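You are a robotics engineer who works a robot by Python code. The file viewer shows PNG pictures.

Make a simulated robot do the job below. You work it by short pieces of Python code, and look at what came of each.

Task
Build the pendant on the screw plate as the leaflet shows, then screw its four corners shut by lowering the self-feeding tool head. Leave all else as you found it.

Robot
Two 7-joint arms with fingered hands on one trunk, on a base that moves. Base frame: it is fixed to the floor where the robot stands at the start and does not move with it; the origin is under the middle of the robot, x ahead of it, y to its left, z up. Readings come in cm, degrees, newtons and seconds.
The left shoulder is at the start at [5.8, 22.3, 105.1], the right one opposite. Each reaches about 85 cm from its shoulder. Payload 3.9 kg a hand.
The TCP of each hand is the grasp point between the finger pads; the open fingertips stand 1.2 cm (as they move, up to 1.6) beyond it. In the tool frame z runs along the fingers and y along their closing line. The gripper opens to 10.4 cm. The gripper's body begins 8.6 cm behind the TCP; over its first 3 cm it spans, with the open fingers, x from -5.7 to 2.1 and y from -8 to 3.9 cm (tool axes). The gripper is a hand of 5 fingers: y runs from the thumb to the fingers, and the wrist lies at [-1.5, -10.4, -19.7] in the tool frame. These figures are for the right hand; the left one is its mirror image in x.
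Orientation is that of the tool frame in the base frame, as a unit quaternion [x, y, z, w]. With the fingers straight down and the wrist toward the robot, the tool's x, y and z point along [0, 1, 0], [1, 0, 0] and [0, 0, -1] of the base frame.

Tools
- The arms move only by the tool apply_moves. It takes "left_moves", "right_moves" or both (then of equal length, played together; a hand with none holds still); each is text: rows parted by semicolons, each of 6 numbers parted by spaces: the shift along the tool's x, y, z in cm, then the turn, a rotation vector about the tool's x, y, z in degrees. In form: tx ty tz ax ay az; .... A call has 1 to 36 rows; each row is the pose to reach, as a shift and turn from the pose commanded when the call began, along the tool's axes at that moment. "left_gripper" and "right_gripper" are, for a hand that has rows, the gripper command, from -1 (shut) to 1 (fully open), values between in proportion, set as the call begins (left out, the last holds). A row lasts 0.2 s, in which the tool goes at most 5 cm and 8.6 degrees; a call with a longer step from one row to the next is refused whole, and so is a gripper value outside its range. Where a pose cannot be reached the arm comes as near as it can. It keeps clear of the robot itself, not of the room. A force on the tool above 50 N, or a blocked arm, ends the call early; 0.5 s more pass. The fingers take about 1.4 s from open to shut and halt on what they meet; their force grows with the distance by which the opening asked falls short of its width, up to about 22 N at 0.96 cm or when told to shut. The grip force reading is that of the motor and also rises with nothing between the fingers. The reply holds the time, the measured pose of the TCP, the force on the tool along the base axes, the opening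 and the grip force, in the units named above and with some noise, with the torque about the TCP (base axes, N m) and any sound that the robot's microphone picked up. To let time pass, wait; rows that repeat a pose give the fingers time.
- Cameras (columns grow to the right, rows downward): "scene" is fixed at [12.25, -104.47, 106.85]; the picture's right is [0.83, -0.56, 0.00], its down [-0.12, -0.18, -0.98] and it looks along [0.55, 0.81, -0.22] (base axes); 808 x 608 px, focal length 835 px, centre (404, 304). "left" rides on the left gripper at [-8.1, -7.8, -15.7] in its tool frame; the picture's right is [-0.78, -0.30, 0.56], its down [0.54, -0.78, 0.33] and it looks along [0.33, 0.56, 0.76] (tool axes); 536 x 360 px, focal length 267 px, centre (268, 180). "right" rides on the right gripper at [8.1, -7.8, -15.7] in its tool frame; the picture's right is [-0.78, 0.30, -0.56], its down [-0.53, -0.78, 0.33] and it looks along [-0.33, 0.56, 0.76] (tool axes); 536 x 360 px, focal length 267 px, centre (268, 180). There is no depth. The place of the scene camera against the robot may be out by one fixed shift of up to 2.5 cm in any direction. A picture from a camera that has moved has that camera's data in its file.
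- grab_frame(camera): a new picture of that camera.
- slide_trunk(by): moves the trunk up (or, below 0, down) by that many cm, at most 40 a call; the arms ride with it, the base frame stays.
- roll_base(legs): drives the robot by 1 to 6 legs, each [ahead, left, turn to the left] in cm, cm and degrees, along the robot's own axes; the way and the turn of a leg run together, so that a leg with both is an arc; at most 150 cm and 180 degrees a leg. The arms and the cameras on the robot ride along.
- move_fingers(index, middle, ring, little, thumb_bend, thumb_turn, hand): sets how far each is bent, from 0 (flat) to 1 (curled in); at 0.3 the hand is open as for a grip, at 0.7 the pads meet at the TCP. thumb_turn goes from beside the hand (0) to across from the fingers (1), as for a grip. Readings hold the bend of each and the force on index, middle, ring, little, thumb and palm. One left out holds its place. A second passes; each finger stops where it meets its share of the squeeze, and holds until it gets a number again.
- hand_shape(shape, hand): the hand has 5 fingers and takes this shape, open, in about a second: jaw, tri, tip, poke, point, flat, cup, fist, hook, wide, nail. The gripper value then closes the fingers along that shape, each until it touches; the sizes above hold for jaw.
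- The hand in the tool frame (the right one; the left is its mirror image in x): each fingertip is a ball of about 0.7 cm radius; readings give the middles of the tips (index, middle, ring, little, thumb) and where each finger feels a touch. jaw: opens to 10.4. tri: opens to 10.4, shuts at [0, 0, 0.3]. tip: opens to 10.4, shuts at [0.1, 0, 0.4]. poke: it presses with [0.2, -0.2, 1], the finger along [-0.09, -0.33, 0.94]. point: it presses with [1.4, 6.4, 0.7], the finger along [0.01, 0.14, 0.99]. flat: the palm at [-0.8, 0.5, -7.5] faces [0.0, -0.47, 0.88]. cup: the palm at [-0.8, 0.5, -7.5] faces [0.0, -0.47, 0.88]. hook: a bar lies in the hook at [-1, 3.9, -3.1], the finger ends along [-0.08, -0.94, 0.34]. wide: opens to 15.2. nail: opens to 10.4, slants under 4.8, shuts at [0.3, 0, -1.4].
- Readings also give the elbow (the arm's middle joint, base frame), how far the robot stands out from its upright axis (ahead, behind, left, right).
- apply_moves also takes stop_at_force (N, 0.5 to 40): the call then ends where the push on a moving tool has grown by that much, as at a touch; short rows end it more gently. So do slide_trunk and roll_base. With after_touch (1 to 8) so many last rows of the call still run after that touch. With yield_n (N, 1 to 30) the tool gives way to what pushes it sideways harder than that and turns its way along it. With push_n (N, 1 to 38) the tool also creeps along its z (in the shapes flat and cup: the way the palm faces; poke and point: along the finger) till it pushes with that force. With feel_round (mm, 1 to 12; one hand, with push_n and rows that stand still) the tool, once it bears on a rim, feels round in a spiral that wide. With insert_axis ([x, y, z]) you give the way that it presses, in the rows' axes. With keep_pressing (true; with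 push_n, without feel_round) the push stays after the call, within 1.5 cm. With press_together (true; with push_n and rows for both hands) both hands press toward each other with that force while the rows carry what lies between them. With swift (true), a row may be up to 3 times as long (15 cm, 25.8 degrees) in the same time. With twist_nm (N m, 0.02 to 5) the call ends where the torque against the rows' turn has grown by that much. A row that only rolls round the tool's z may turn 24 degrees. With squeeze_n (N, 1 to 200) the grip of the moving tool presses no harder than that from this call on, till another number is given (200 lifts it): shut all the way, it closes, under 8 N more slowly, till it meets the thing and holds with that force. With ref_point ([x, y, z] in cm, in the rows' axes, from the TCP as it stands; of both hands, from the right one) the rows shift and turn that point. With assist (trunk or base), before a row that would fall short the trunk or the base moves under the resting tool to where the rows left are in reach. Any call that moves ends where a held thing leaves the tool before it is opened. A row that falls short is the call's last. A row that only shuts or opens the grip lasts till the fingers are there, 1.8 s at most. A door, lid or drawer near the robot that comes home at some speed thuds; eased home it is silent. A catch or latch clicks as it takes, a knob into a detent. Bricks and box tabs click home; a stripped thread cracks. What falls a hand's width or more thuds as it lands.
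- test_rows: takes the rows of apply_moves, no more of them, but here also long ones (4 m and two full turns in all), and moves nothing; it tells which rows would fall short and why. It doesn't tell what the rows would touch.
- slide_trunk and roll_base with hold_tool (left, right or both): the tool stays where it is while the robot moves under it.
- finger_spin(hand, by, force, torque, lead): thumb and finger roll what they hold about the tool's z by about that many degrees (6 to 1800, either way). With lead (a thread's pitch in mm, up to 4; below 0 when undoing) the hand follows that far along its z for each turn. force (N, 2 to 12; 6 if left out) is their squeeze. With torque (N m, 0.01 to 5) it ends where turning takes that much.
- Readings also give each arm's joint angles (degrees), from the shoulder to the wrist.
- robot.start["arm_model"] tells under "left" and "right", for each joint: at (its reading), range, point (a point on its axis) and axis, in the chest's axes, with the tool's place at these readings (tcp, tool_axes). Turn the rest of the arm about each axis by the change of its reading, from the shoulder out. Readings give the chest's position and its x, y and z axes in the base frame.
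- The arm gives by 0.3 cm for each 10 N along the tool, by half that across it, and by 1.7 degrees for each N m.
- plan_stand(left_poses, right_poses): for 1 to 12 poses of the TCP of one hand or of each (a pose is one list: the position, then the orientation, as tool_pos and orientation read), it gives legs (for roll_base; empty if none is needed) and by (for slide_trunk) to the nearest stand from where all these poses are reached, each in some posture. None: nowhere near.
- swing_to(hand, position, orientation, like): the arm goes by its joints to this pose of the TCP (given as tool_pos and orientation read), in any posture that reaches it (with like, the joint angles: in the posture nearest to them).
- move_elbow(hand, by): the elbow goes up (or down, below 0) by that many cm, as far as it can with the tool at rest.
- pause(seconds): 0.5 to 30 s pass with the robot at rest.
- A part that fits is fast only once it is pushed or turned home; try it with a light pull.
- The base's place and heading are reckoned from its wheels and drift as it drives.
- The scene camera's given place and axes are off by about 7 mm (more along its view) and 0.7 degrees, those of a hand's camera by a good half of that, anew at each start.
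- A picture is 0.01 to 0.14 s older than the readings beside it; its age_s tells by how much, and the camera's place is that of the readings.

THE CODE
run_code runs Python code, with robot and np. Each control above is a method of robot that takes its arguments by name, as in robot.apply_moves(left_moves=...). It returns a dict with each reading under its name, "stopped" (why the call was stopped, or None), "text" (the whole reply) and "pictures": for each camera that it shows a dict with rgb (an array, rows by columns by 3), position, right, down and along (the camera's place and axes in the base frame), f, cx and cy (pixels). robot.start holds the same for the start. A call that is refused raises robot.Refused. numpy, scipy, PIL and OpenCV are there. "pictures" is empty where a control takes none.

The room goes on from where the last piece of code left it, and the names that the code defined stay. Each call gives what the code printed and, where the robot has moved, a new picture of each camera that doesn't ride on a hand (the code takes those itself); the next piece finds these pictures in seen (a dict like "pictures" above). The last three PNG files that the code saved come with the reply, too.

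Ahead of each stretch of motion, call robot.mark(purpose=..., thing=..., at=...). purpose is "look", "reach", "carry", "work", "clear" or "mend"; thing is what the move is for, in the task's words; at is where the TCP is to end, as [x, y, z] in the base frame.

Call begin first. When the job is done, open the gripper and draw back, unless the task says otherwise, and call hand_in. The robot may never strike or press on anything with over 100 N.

Request:
begin()

```text
The code runs in /workdir/runs/start0.
time: 0.0
left_tool_pos: [53.58, 12.77, 101.73]
left_orientation: [0.706, 0.708, 0.0, 0.0]
left_contact_force: [-0.3, -0.2, -0.6]
left_ft_torque: [-0.03, 0.04, -0.02]
left_grip_width: 10.36
left_grasp_force: 0.2
left_shape: jaw
left_bend: [0.3, 0.3, 0.3, 0.3, 0.3, 0.97]
left_finger forces: [0.0, 0.0, 0.1, 0.0, 0.0, 0.1]
left_fingertips: [[-0.56, 5.79, 0.26], [1.15, 5.95, 0.39], [2.77, 6.03, -0.02], [4.29, 5.69, -1.91], [0.0, -5.96, 0.21]]
left_joint angles: [90.2, 26.7, -44.9, 105.1, 52.2, -114.7, 53.0]
left_elbow: [35.49, 35.68, 101.47]
right_tool_pos: [42.22, -27.54, 100.33]
right_orientation: [0.707, 0.707, -0.001, -0.001]
right_contact_force: [-0.1, -0.1, 0.5]
right_ft_torque: [0.01, -0.04, -0.01]
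right_grip_width: 10.35
right_grasp_force: 0.0
right_shape: jaw
right_bend: [0.3, 0.3, 0.3, 0.3, 0.3, 0.97]
right_finger forces: [0.1, 0.0, 0.0, 0.1, 0.1, 0.0]
right_fingertips: [[0.58, 5.74, 0.27], [-1.14, 5.9, 0.36], [-2.86, 5.99, 0.03], [-4.3, 5.72, -1.9], [0.02, -5.92, 0.21]]
right_joint angles: [3.8, 123.0, 25.0, 129.2, 95.8, -58.1, 56.5]
right_elbow: [9.48, -49.42, 123.3]
trunk travel left (down, up): [-17.5, 21.6]
robot x, y, heading: [-0.06, -0.16, -0.1]
stands out: [61.2, 42.4, 43.3, 57.4]
chest position: [1.97, -0.08, 105.71]
chest axes: [[0.9858, 0.0001, -0.168], [0.0, 1.0, 0.0008], [0.168, -0.0008, 0.9858]]
at 0 s; pictures: scene
```

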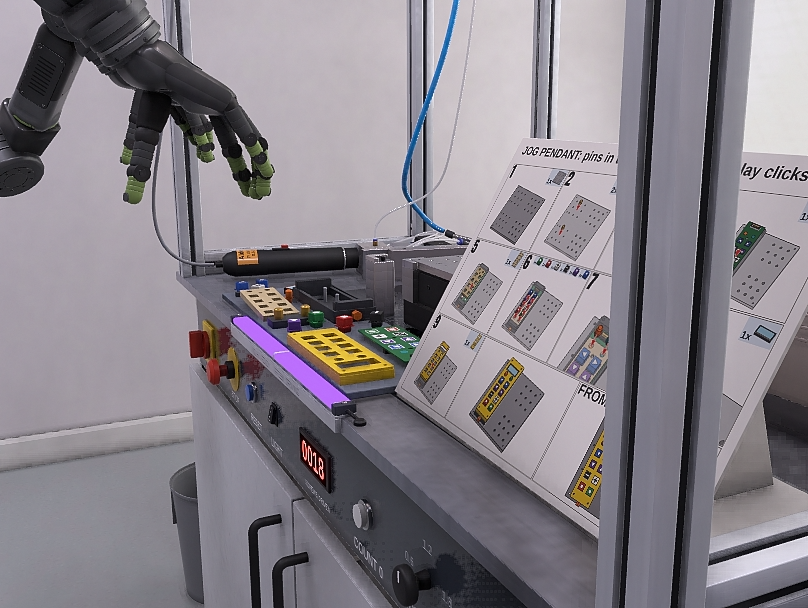

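```python
from PIL import Image
import json
def save(p,name,scale=1):
    im=Image.fromarray(p['rgb'])
    if scale!=1: im=im.resize((int(im.width*scale),int(im.height*scale)),Image.LANCZOS)
    im.save(name)
print(robot.start.keys())
print({k:v for k,v in robot.start.items() if k not in('pictures','text')})
P={}
for c in ['scene','left','right']:
    r=robot.grab_frame(camera=c)
    print(r.keys())
    p=r['pictures'][c]; P[c]=p
    print({k:v for k,v in p.items() if k!='rgb'})
    save(p,c+'0.png',2)
```

```text
dict_keys(['stopped', 'text', 'time', 'left_tool_pos', 'left_orientation', 'left_contact_force', 'left_ft_torque', 'left_grip_width', 'left_grasp_force', 'left_shape', 'left_bend', 'left_finger forces', 'left_fingertips', 'left_joint angles', 'left_elbow', 'right_tool_pos', 'right_orientation', 'right_contact_force', 'right_ft_torque', 'right_grip_width', 'right_grasp_force', 'right_shape', 'right_bend', 'right_finger forces', 'right_fingertips', 'right_joint angles', 'right_elbow', 'trunk travel left (down, up)', 'robot x, y, heading', 'stands out', 'chest position', 'chest axes', 'pictures', 'arm_model'])
{'stopped': None, 'time': 0.0, 'left_tool_pos': [53.58, 12.77, 101.73], 'left_orientation': [0.706, 0.708, 0.0, 0.0], 'left_contact_force': [-0.3, -0.2, -0.6], 'left_ft_torque': [-0.03, 0.04, -0.02], 'left_grip_width': 10.36, 'left_grasp_force': 0.2, 'left_shape': 'jaw', 'left_bend': [0.3, 0.3, 0.3, 0.3, 0.3, 0.97], 'left_finger forces': [0.0, 0.0, 0.1, 0.0, 0.0, 0.1], 'left_fingertips': [[-0.56, 5.79, 0.26], [1.15, 5.95, 0.39], [2.77, 6.03, -0.02], [4.29, 5.69, -1.91], [0.0, -5.96, 0.21]], 'left_joint angles': [90.2, 26.7, -44.9, 105.1, 52.2, -114.7, 53.0], 'left_elbow': [35.49, 35.68, 101.47], 'right_tool_pos': [42.22, -27.54, 100.33], 'right_orientation':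 [0.707, 0.707, -0.001, -0.001], 'right_contact_force': [-0.1, -0.1, 0.5], 'right_ft_torque': [0.01, -0.04, -0.01], 'right_grip_width': 10.35, 'right_grasp_force': 0.0, 'right_shape': 'jaw', 'right_bend': [0.3, 0.3, 0.3, 0.3, 0.3, 0.97], 'right_finger forces': [0.1, 0.0, 0.0, 0.1, 0.1, 0.0], 'right_fingertips': [[0.58, 5.74, 0.27], [-1.14, 5.9, 0.36], [-2.86, 5.99, 0.03], [-4.3, 5.72, -1.9], [0.02, -5.92, 0.21]], 'right_joint angles': [3.8, 123.0, 25.0, 129.2, 95.8, -58.1, 56.5], 'right_elbow': [9.48, -49.42, 123.3], 'trunk travel left (down, up)': [-17.5, 21.6], 'robot x, y, heading': [-0.06, -0.16, -0.1], 'stands out': [61.2, 42.4, 43.3, 57.4], 'chest position': [1.97, -0.08, 105.71], 'chest axes': [[0.9858, 0.0001, -0.168], [0.0, 1.0, 0.0008], [0.168, -0.0008, 0.9858]], 'arm_model': {'left': {'at': [90.22, 26.73, -44.92, 105.09, 52.18, -114.7, 53.05], 'range': [[-66.0, 170.0], [-23.0, 147.0], [-147.0, 147.0], [2.0, 144.0], [-164.0, 164.0], [-115.0, 115.0], [-172.0, 172.0]], 'point': [[3.84, 15.44, 0.03], [3.84, 22.39, 0.02], [12.62, 26.81, 0.07], [33.73, 35.86, 1.59], [36.3, 29.38, 8.59], [37.74, 14.47, 22.67], [41.75, 14.46, 18.9]], 'axis': [[-0.0001, -1.0, 0.0008], [-0.0053, 0.0008, 1.0], [-0.8932, -0.4497, -0.0043], [0.3222, -0.633, -0.7039], [-0.0704, 0.7254, -0.6847], [-0.5482, -0.6016, -0.581], [-0.7277, 0.0007, 0.6858]], 'slides': [False, False, False, False, False, False, False], 'tcp': [51.36, 12.95, 4.99], 'tool_axes': [[0.0001, 1.0, -0.0009], [0.9857, 0.0, 0.1684], [0.1684, -0.0009, -0.9857]]}, 'right': {'at': [3.84, 122.99, 24.97, 129.16, 95.79, -58.12, 56.46], 'range': [[-66.0, 170.0], [-23.0, 147.0], [-147.0, 147.0], [2.0, 144.0], [-164.0, 164.0], [-115.0, 115.0], [-172.0, 172.0]], 'point': [[3.83, -15.27, 0.06], [3.83, -22.22, 0.06], [3.47, -30.46, 5.41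], [4.37, -49.22, 18.71], [12.25, -43.38, 19.87], [26.77, -28.83, 19.43], [30.78, -28.83, 15.65]], 'axis': [[-0.0001, -1.0, 0.0008], [-0.9977, 0.0001, -0.0685], [-0.0374, -0.8383, 0.5439], [-0.4732, 0.4942, 0.7293], [0.7061, 0.7078, -0.0215], [0.5718, -0.552, 0.6069], [0.7276, -0.0005, -0.686]], 'slides': [False, False, False, False, False, False, False], 'tcp': [40.39, -27.34, 1.74], 'tool_axes': [[-0.0001, 1.0, -0.0008], [0.9857, 0.0002, 0.1682], [0.1682, -0.0008, -0.9857]]}}}
dict_keys(['stopped', 'text', 'taken', 'pictures'])
{'position': array([  12.25, -104.47,  106.85]), 'right': array([ 0.8286, -0.5599,  0.    ]), 'down': array([-0.1228, -0.1817, -0.9757]), 'along': array([ 0.5463,  0.8084, -0.2193]), 'f': 835.2, 'cx': 404.0, 'cy': 304.0, 'age_s': 0.075}
dict_keys(['stopped', 'text', 'taken', 'pictures'])
{'position': array([ 45.88,   4.54, 117.57]), 'right': array([-0.2969, -0.7747, -0.5582]), 'down': array([-0.7765,  0.5361, -0.3312]), 'along': array([ 0.5559,  0.3351, -0.7608]), 'f': 267.2, 'cx': 268.0, 'cy': 180.0, 'age_s': 0.044}
dict_keys(['stopped', 'text', 'taken', 'pictures'])
{'position': array([ 34.68, -19.44, 116.12]), 'right': array([ 0.2986, -0.7761,  0.5555]), 'down': array([-0.777 , -0.5356, -0.3307]), 'along': array([ 0.5542, -0.3328, -0.7629]), 'f': 267.2, 'cx': 268.0, 'cy': 180.0, 'age_s': 0.049}
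at 0 s; pictures: scene0.png, left0.png, right0.png
```

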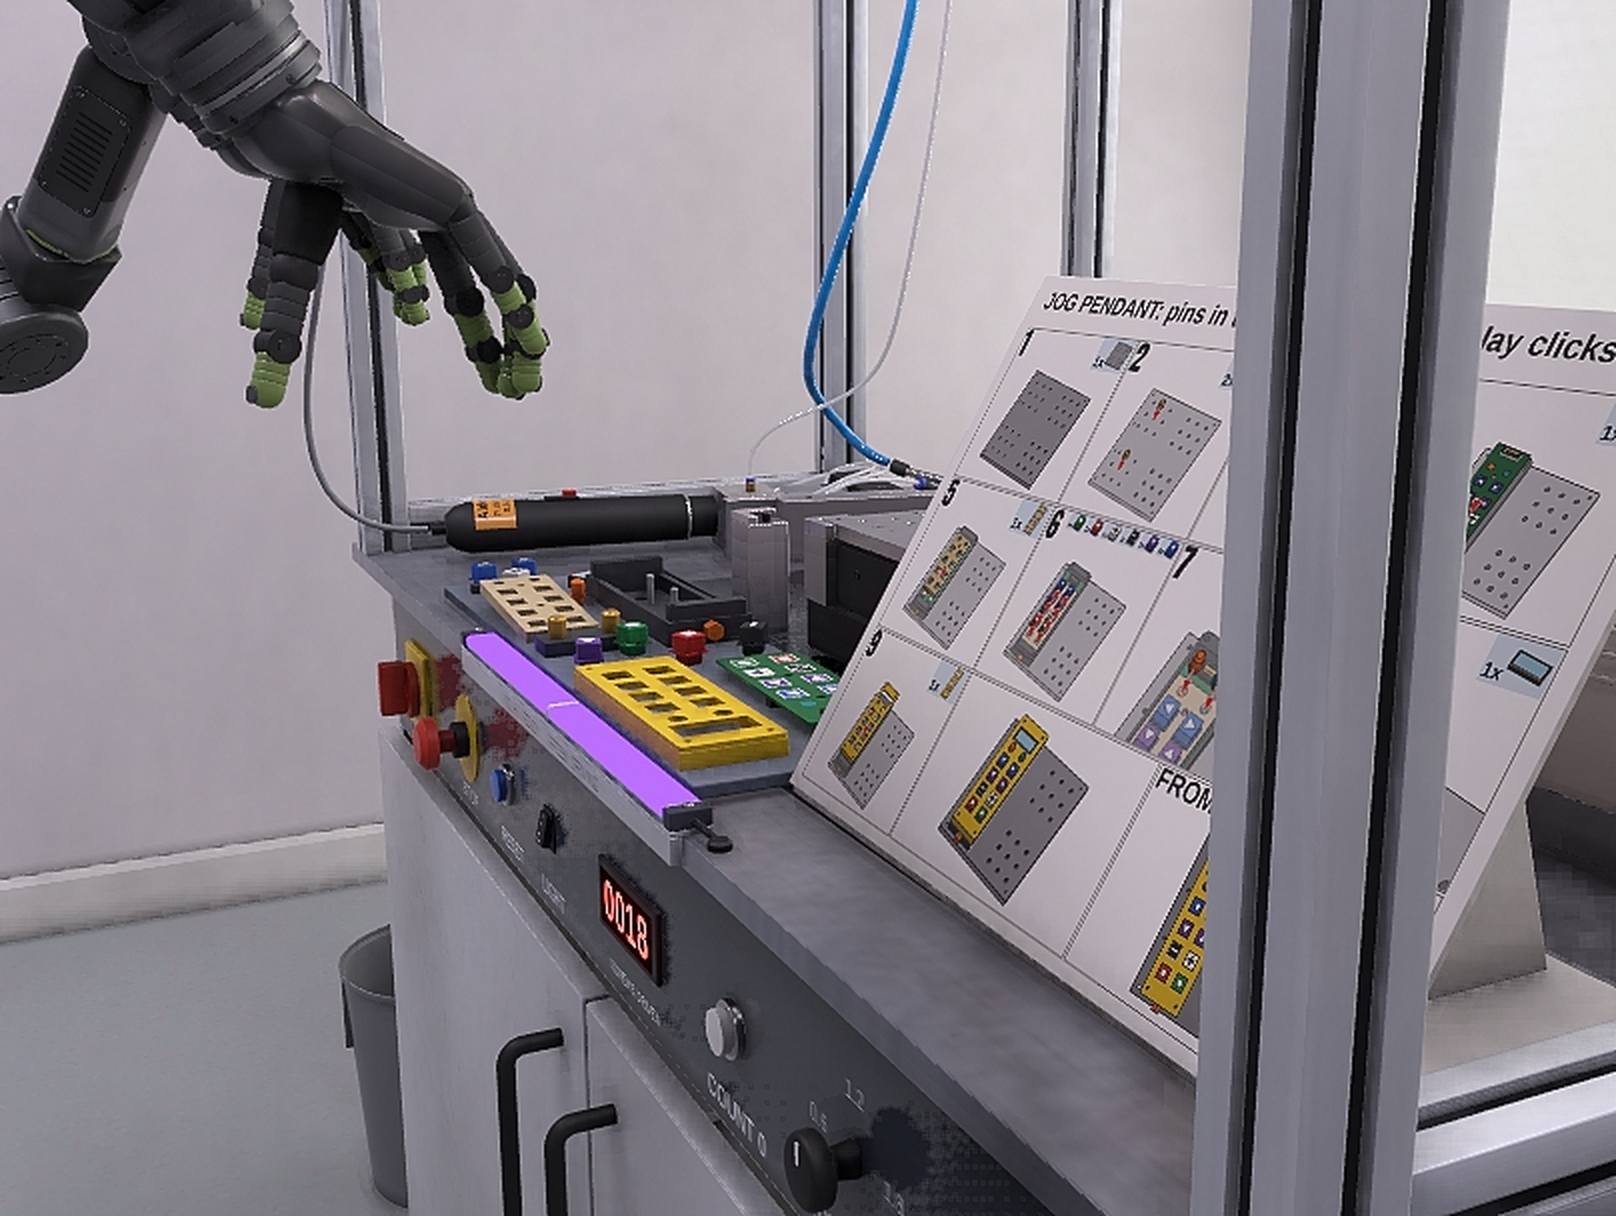

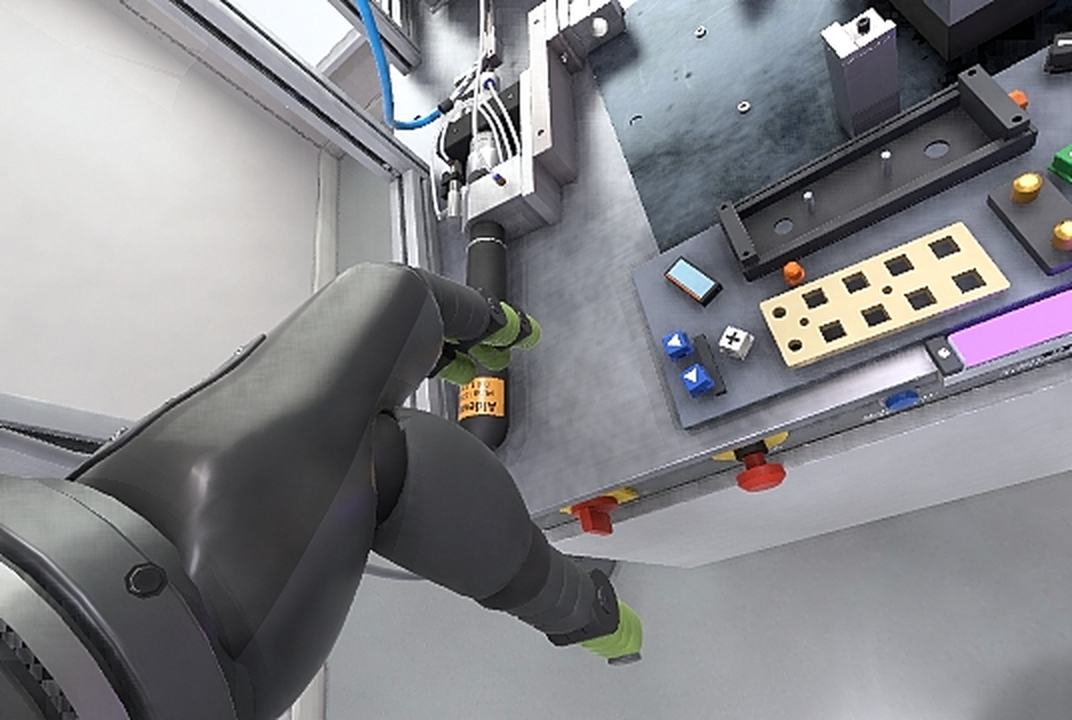

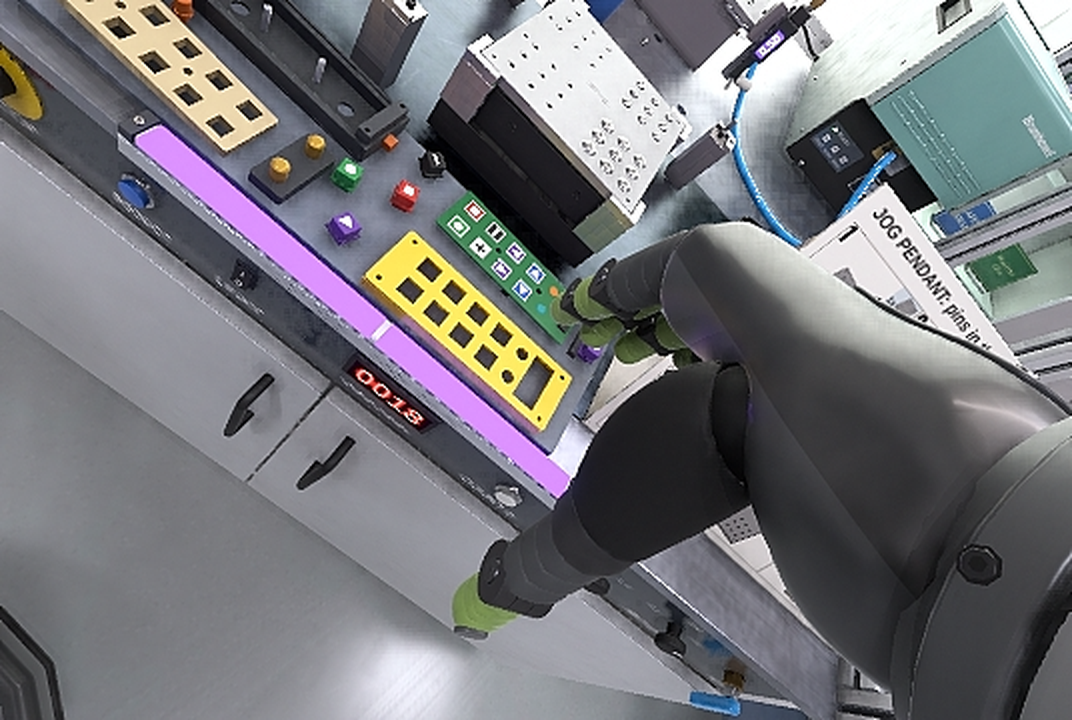

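```python
import cv2
def crop(p,box,name,s=4):
    rgb=p['rgb'] if isinstance(p,dict) else p
    im=Image.fromarray(rgb).crop(box); im=im.resize((int(im.width*s),int(im.height*s)),Image.BICUBIC); im.save(name)
def avg(cam,n=8):
    ps=[robot.grab_frame(camera=cam)['pictures'][cam] for i in range(n)]
    p=dict(ps[-1]); p['rgb']=np.mean([q['rgb'].astype(float) for q in ps],0).round().astype(np.uint8)
    for k in ['position','right','down','along']: p[k]=np.mean([q[k] for q in ps],0)
    return p
S0=avg('scene'); L0=avg('left'); R0=avg('right')
crop(S0,(390,130,640,400),'a.png',5)
crop(S0,(390,300,640,570),'b.png',5)
crop(S0,(200,230,440,430),'c.png',6)
```

```text
at 0 s; pictures: a.png, b.png, c.png
```

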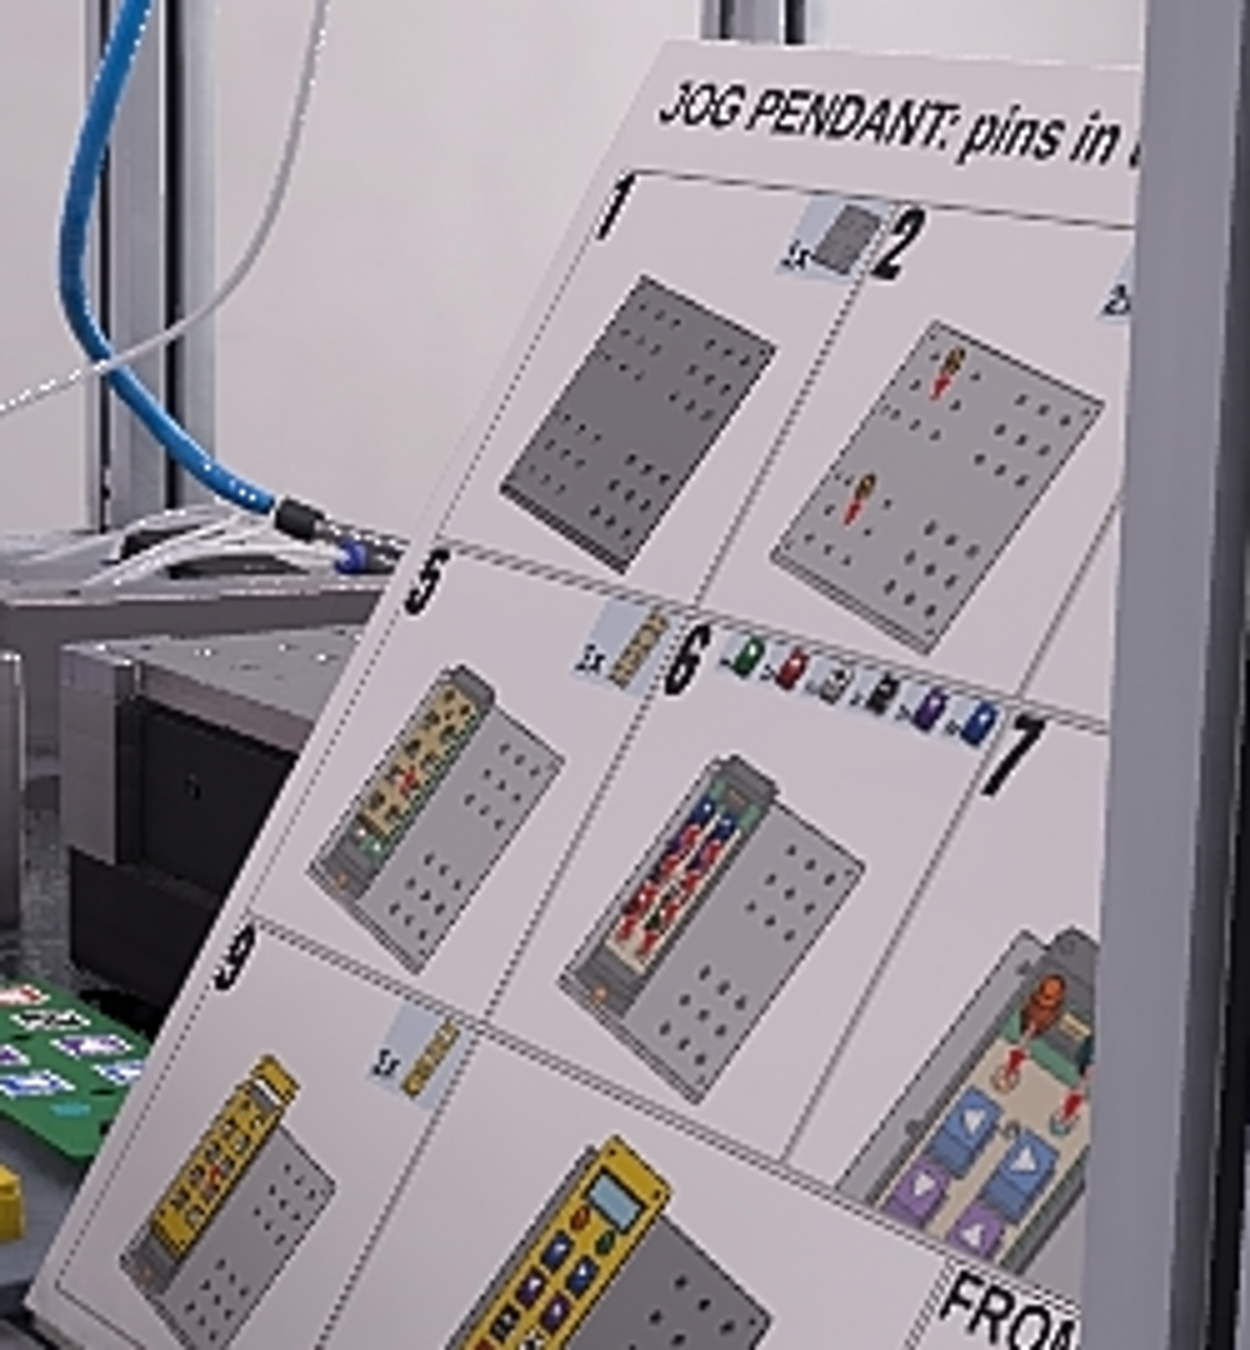

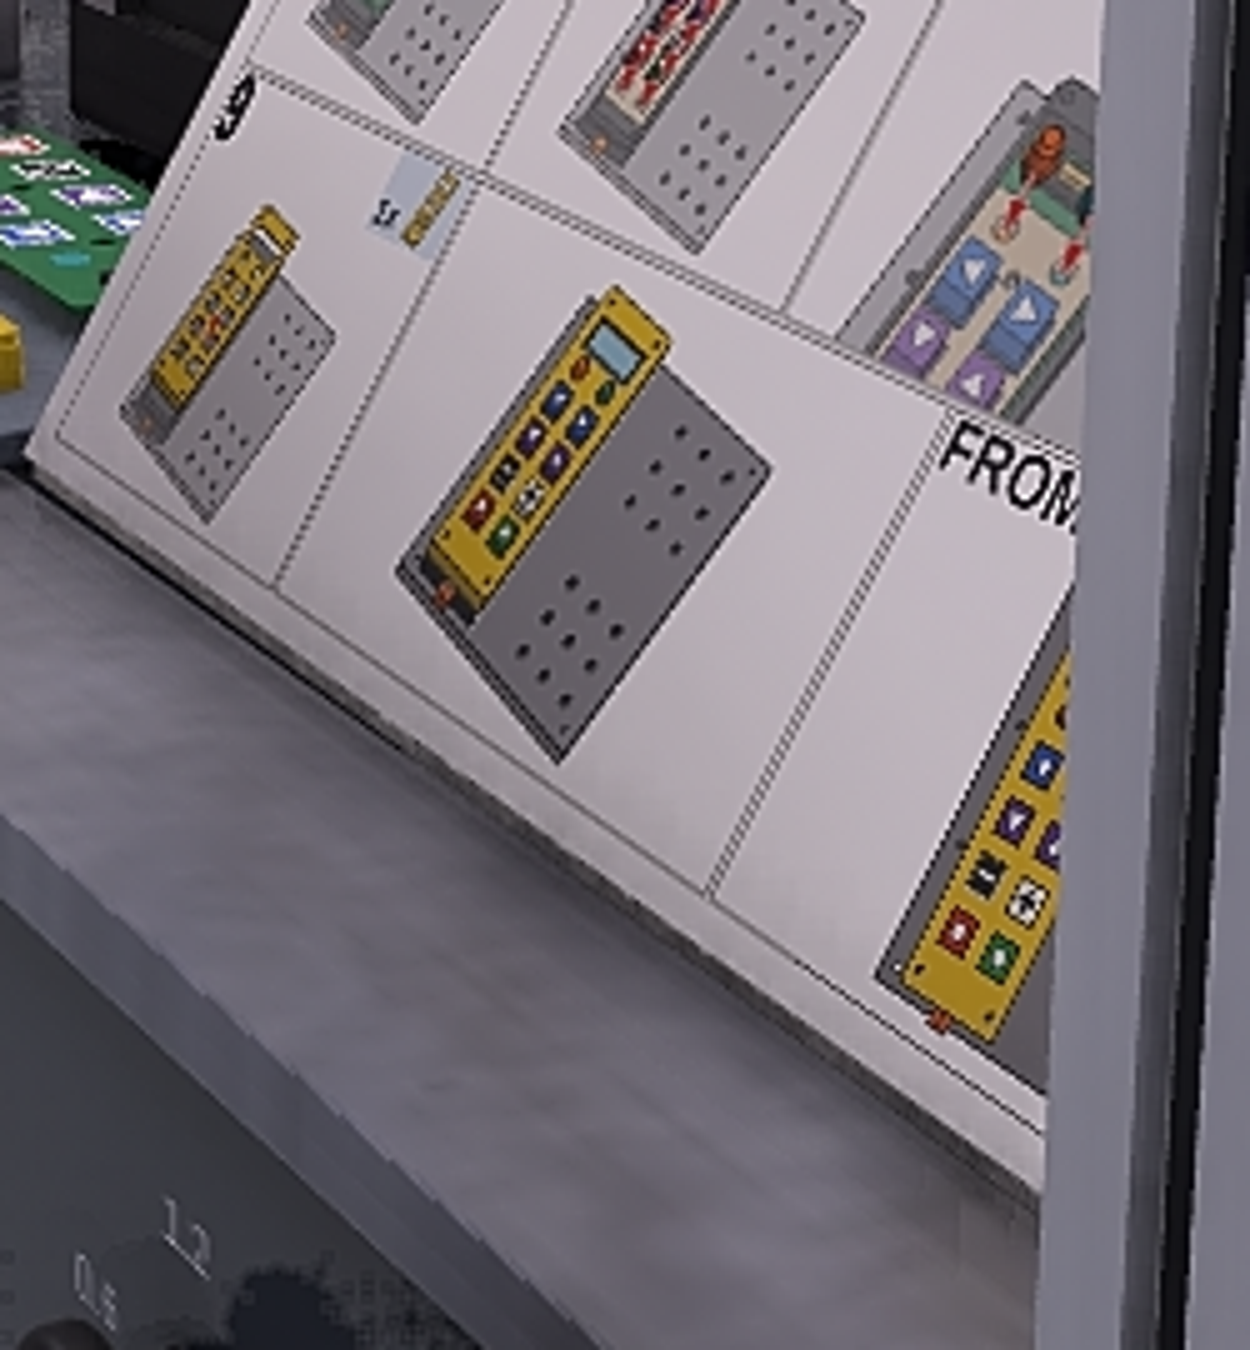

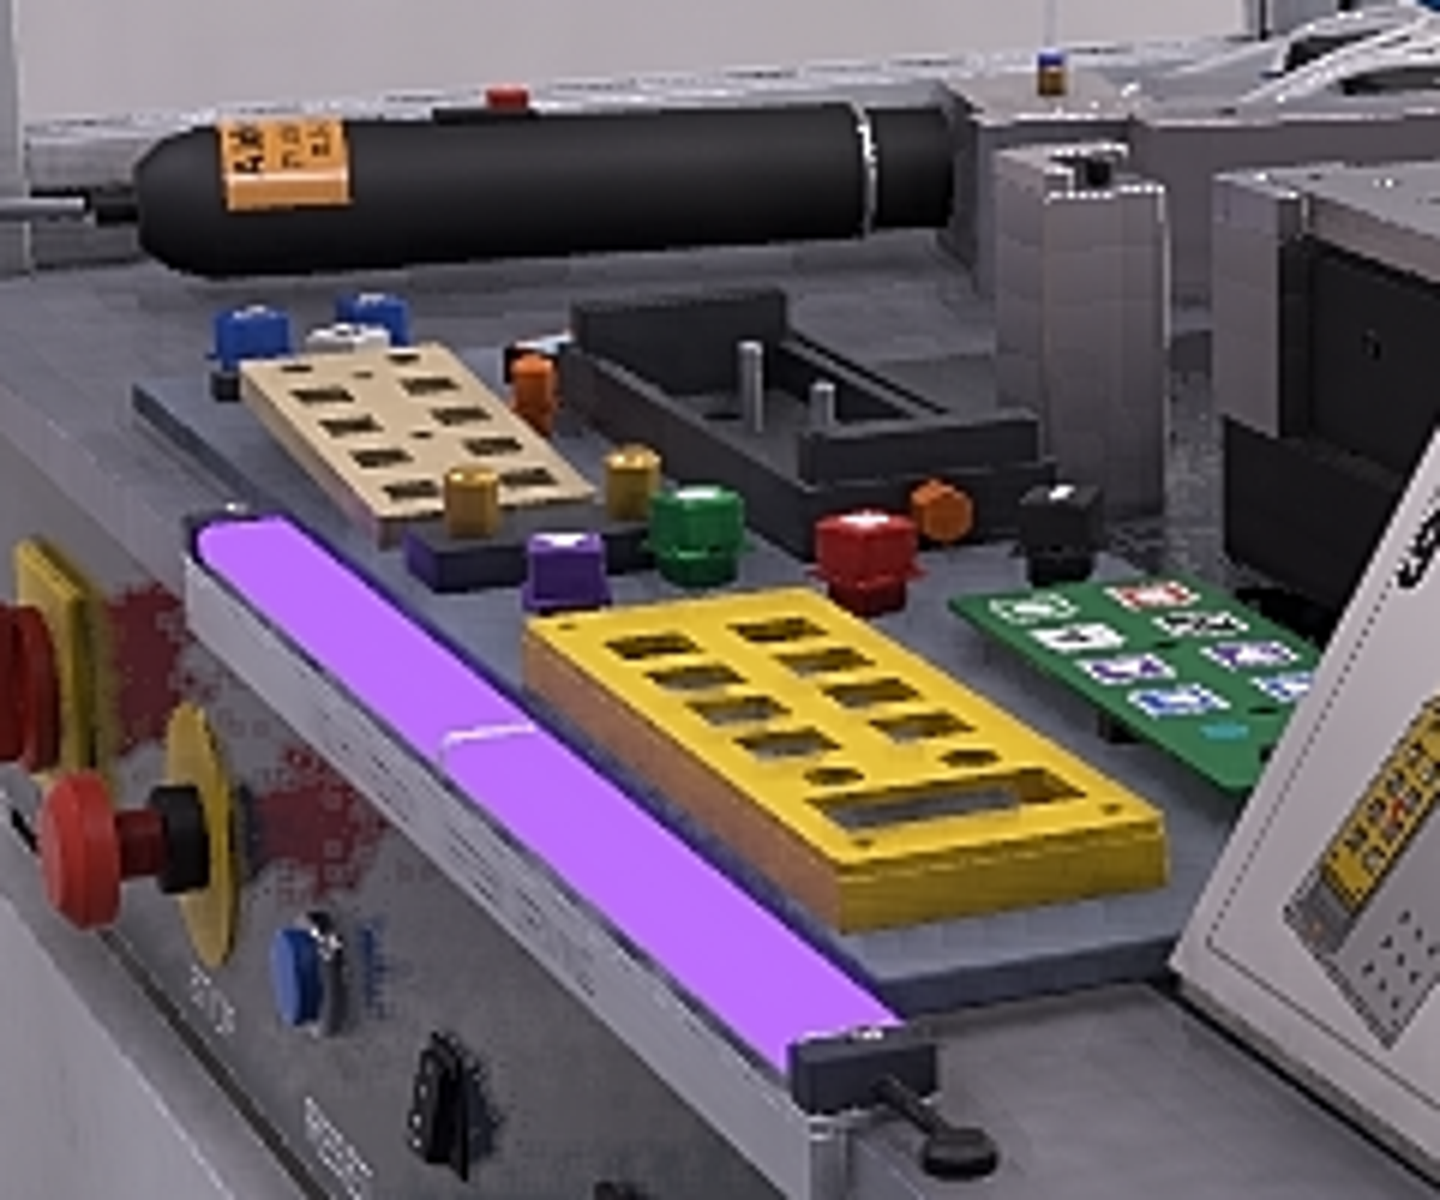

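```python
crop(S0,(720,130,808,480),'a.png',4)
crop(L0,(200,0,536,260),'b.png',4)
crop(R0,(0,0,420,260),'c.png',3.5)
```

```text
at 0 s; pictures: a.png, b.png, c.png
```

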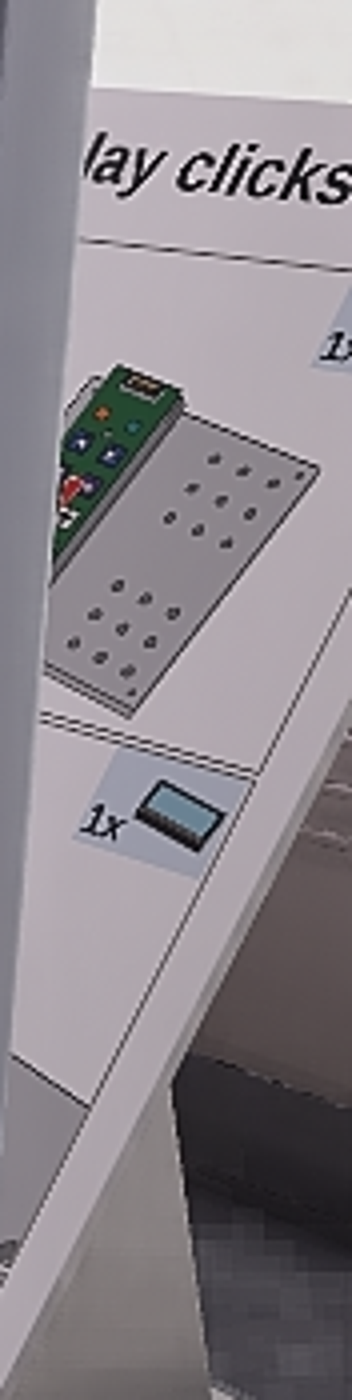

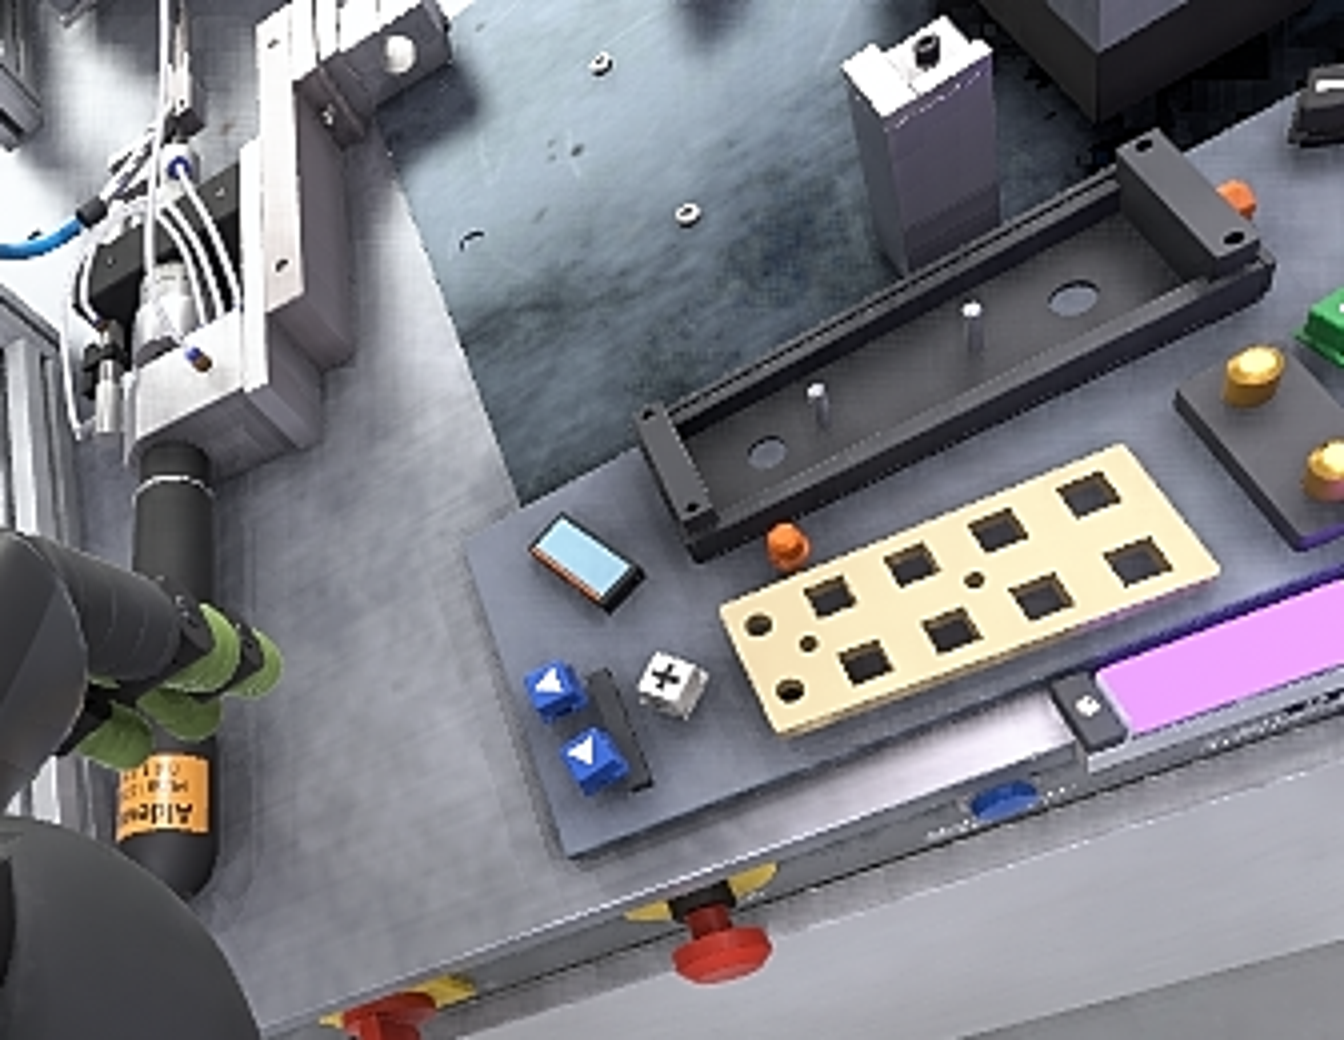

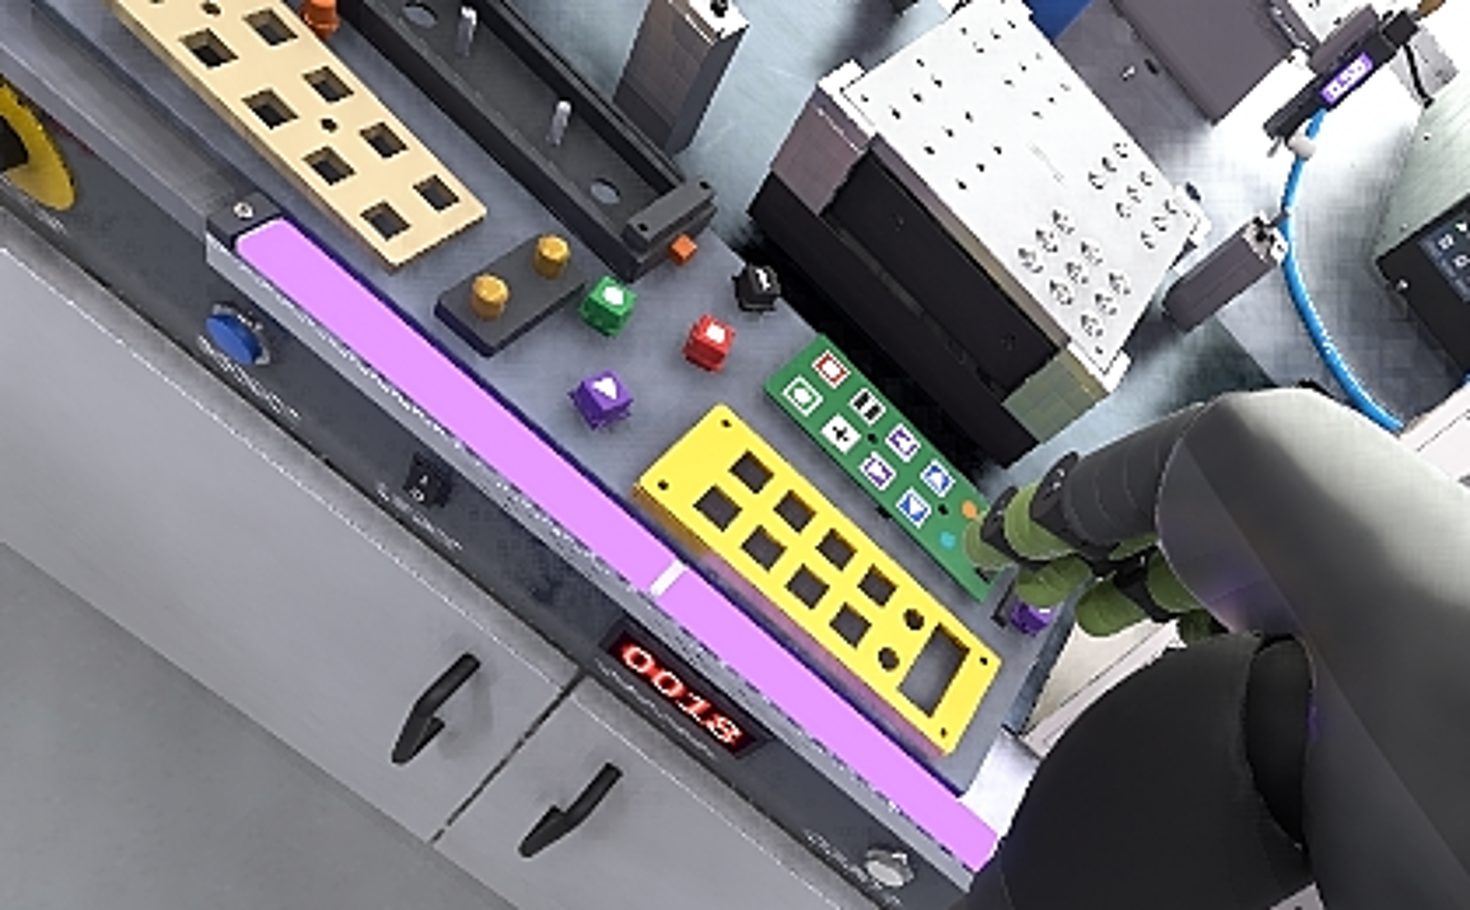

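```python
from scipy.spatial.transform import Rotation as Rot
np.set_printoptions(precision=2,suppress=True,linewidth=160)
def ray(p,u,v):
    d=p['along']+p['right']*(u-p['cx'])/p['f']+p['down']*(v-p['cy'])/p['f']
    return np.array(p['position']),d/np.linalg.norm(d)
def proj(p,X):
    d=np.array(X,float)-p['position']
    z=d@p['along']
    return np.stack([p['cx']+p['f']*(d@p['right'])/z,p['cy']+p['f']*(d@p['down'])/z],-1)
def tri(*obs):
    A=np.zeros((3,3));b=np.zeros(3)
    for p,u,v in obs:
        o,d=ray(p,u,v);M=np.eye(3)-np.outer(d,d);A+=M;b+=M@o
    X=np.linalg.solve(A,b)
    return X,[float(np.round(np.linalg.norm(proj(p,X)-[u,v]),1)) for p,u,v in obs]
def onz(p,u,v,z):
    o,d=ray(p,u,v);return o+d*(z-o[2])/d[2]
l=lambda x,y:(L0,200+x/4,y/4)
r_=lambda x,y:(R0,x/3.5,y/3.5)
s=lambda x,y:(S0,200+x/6,230+y/6)
for n,o in dict(pin=(l(1255,360),r_(552,248),s(632,455)),beige=(l(1221,568),r_(395,265),s(378,520)),beige2=(l(1122,445),r_(486,210),s(596,492)),peg=(l(972,311),r_(563,106),s(822,385)),peg2=(l(816,391),r_(468,12),s(750,345)),post=(l(928,45),r_(718,5),s(1095,160)),led=(l(1087,706),r_(243,209),s(235,510))).items():
    print(n,tri(*o),tri(*o[:2]))
print('ycorner',tri(r_(636,487),s(525,620)),tri(r_(948,752),s(845,870)))
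print('plate',tri(r_(818,82),s(1215,178)))
print('leaf',tri((R0,885/2,186/2),(S0,523,138)))
print('handle',tri((L0,486/2,238/2),s(862,110)))
def ortho(p,z,xr,yr,name=None,res=0.05,grid=True):
    xs=np.arange(xr[1],xr[0],-res);ys=np.arange(yr[1],yr[0],-res)
    X,Y=np.meshgrid(xs,ys,indexing='ij')
    uv=proj(p,np.stack([X,Y,np.full_like(X,z)],-1)).astype(np.float32)-0.5
    im=cv2.remap(p['rgb'],uv[...,0],uv[...,1],cv2.INTER_CUBIC)
    if grid:
        st=5 if (xr[1]-xr[0])>20 else 1
        for x in range(int(np.ceil(xr[0]/st))*st,int(xr[1])+1,st):
            i=int(round((xr[1]-x)/res)); cv2.line(im,(0,i),(12,i),(255,0,0),1); cv2.putText(im,str(x),(14,i+4),0,0.45,(255,0,0),1)
            for y in range(int(np.ceil(yr[0]/st))*st,int(yr[1])+1,st):
                j=int(round((yr[1]-y)/res)); cv2.drawMarker(im,(j,i),(255,0,0),cv2.MARKER_CROSS,5,1)
        for y in range(int(np.ceil(yr[0]/st))*st,int(yr[1])+1,st):
            j=int(round((yr[1]-y)/res)); cv2.putText(im,str(y),(j-10,14),0,0.45,(255,0,0),1)
    if name: Image.fromarray(im).save(name)
    return im
```

```text
pin (array([ 61.26, -11.5 ,  84.01]), [2.9, 8.5, 11.4]) (array([ 61.85, -11.68,  84.39]), [4.2, 3.3])
beige (array([57.25, -7.81, 82.39]), [3.1, 10.4, 12.8]) (array([57.83, -7.99, 83.03]), [4.4, 3.9])
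beige2 (array([61.91, -8.54, 82.55]), [1.8, 9.4, 11.4]) (array([62.43, -8.71, 83.07]), [4.8, 4.1])
peg (array([67.67, -8.13, 84.2 ]), [1.7, 8.6, 10.1]) (array([68.3 , -8.32, 84.48]), [4.7, 3.9])
peg2 (array([68.43, -3.45, 84.25]), [1.5, 9.0, 10.0]) (array([69.04, -3.62, 84.58]), [4.5, 4.1])
post (array([ 73.07, -10.82,  89.19]), [2.5, 7.8, 9.0]) (array([ 73.98, -11.06,  89.19]), [4.8, 3.6])
led (array([55.88, -3.27, 81.84]), [2.5, 11.3, 12.3]) (array([56.38, -3.48, 82.65]), [4.5, 4.6])
ycorner (array([ 54.75, -19.15,  82.84]), [9.3, 10.8]) (array([ 52.29, -35.92,  82.68]), [8.6, 13.3])
plate (array([ 72.64, -15.99,  89.68]), [8.3, 9.3])
leaf (array([ 68.72, -42.02, 105.46]), [6.7, 7.4])
handle (array([83.82, 19.11, 85.15]), [3.7, 4.0])
at 0 s; pictures: none, as the robot has not moved
```

```python
ortho(L0,83,(48,100),(-25,35),'a.png',res=0.05)
ortho(R0,83,(45,100),(-55,5),'b.png',res=0.05)
ortho(R0,89.5,(65,100),(-45,-5),'c.png',res=0.04)
```

```text
at 0 s; pictures: a.png, b.png, c.png
```

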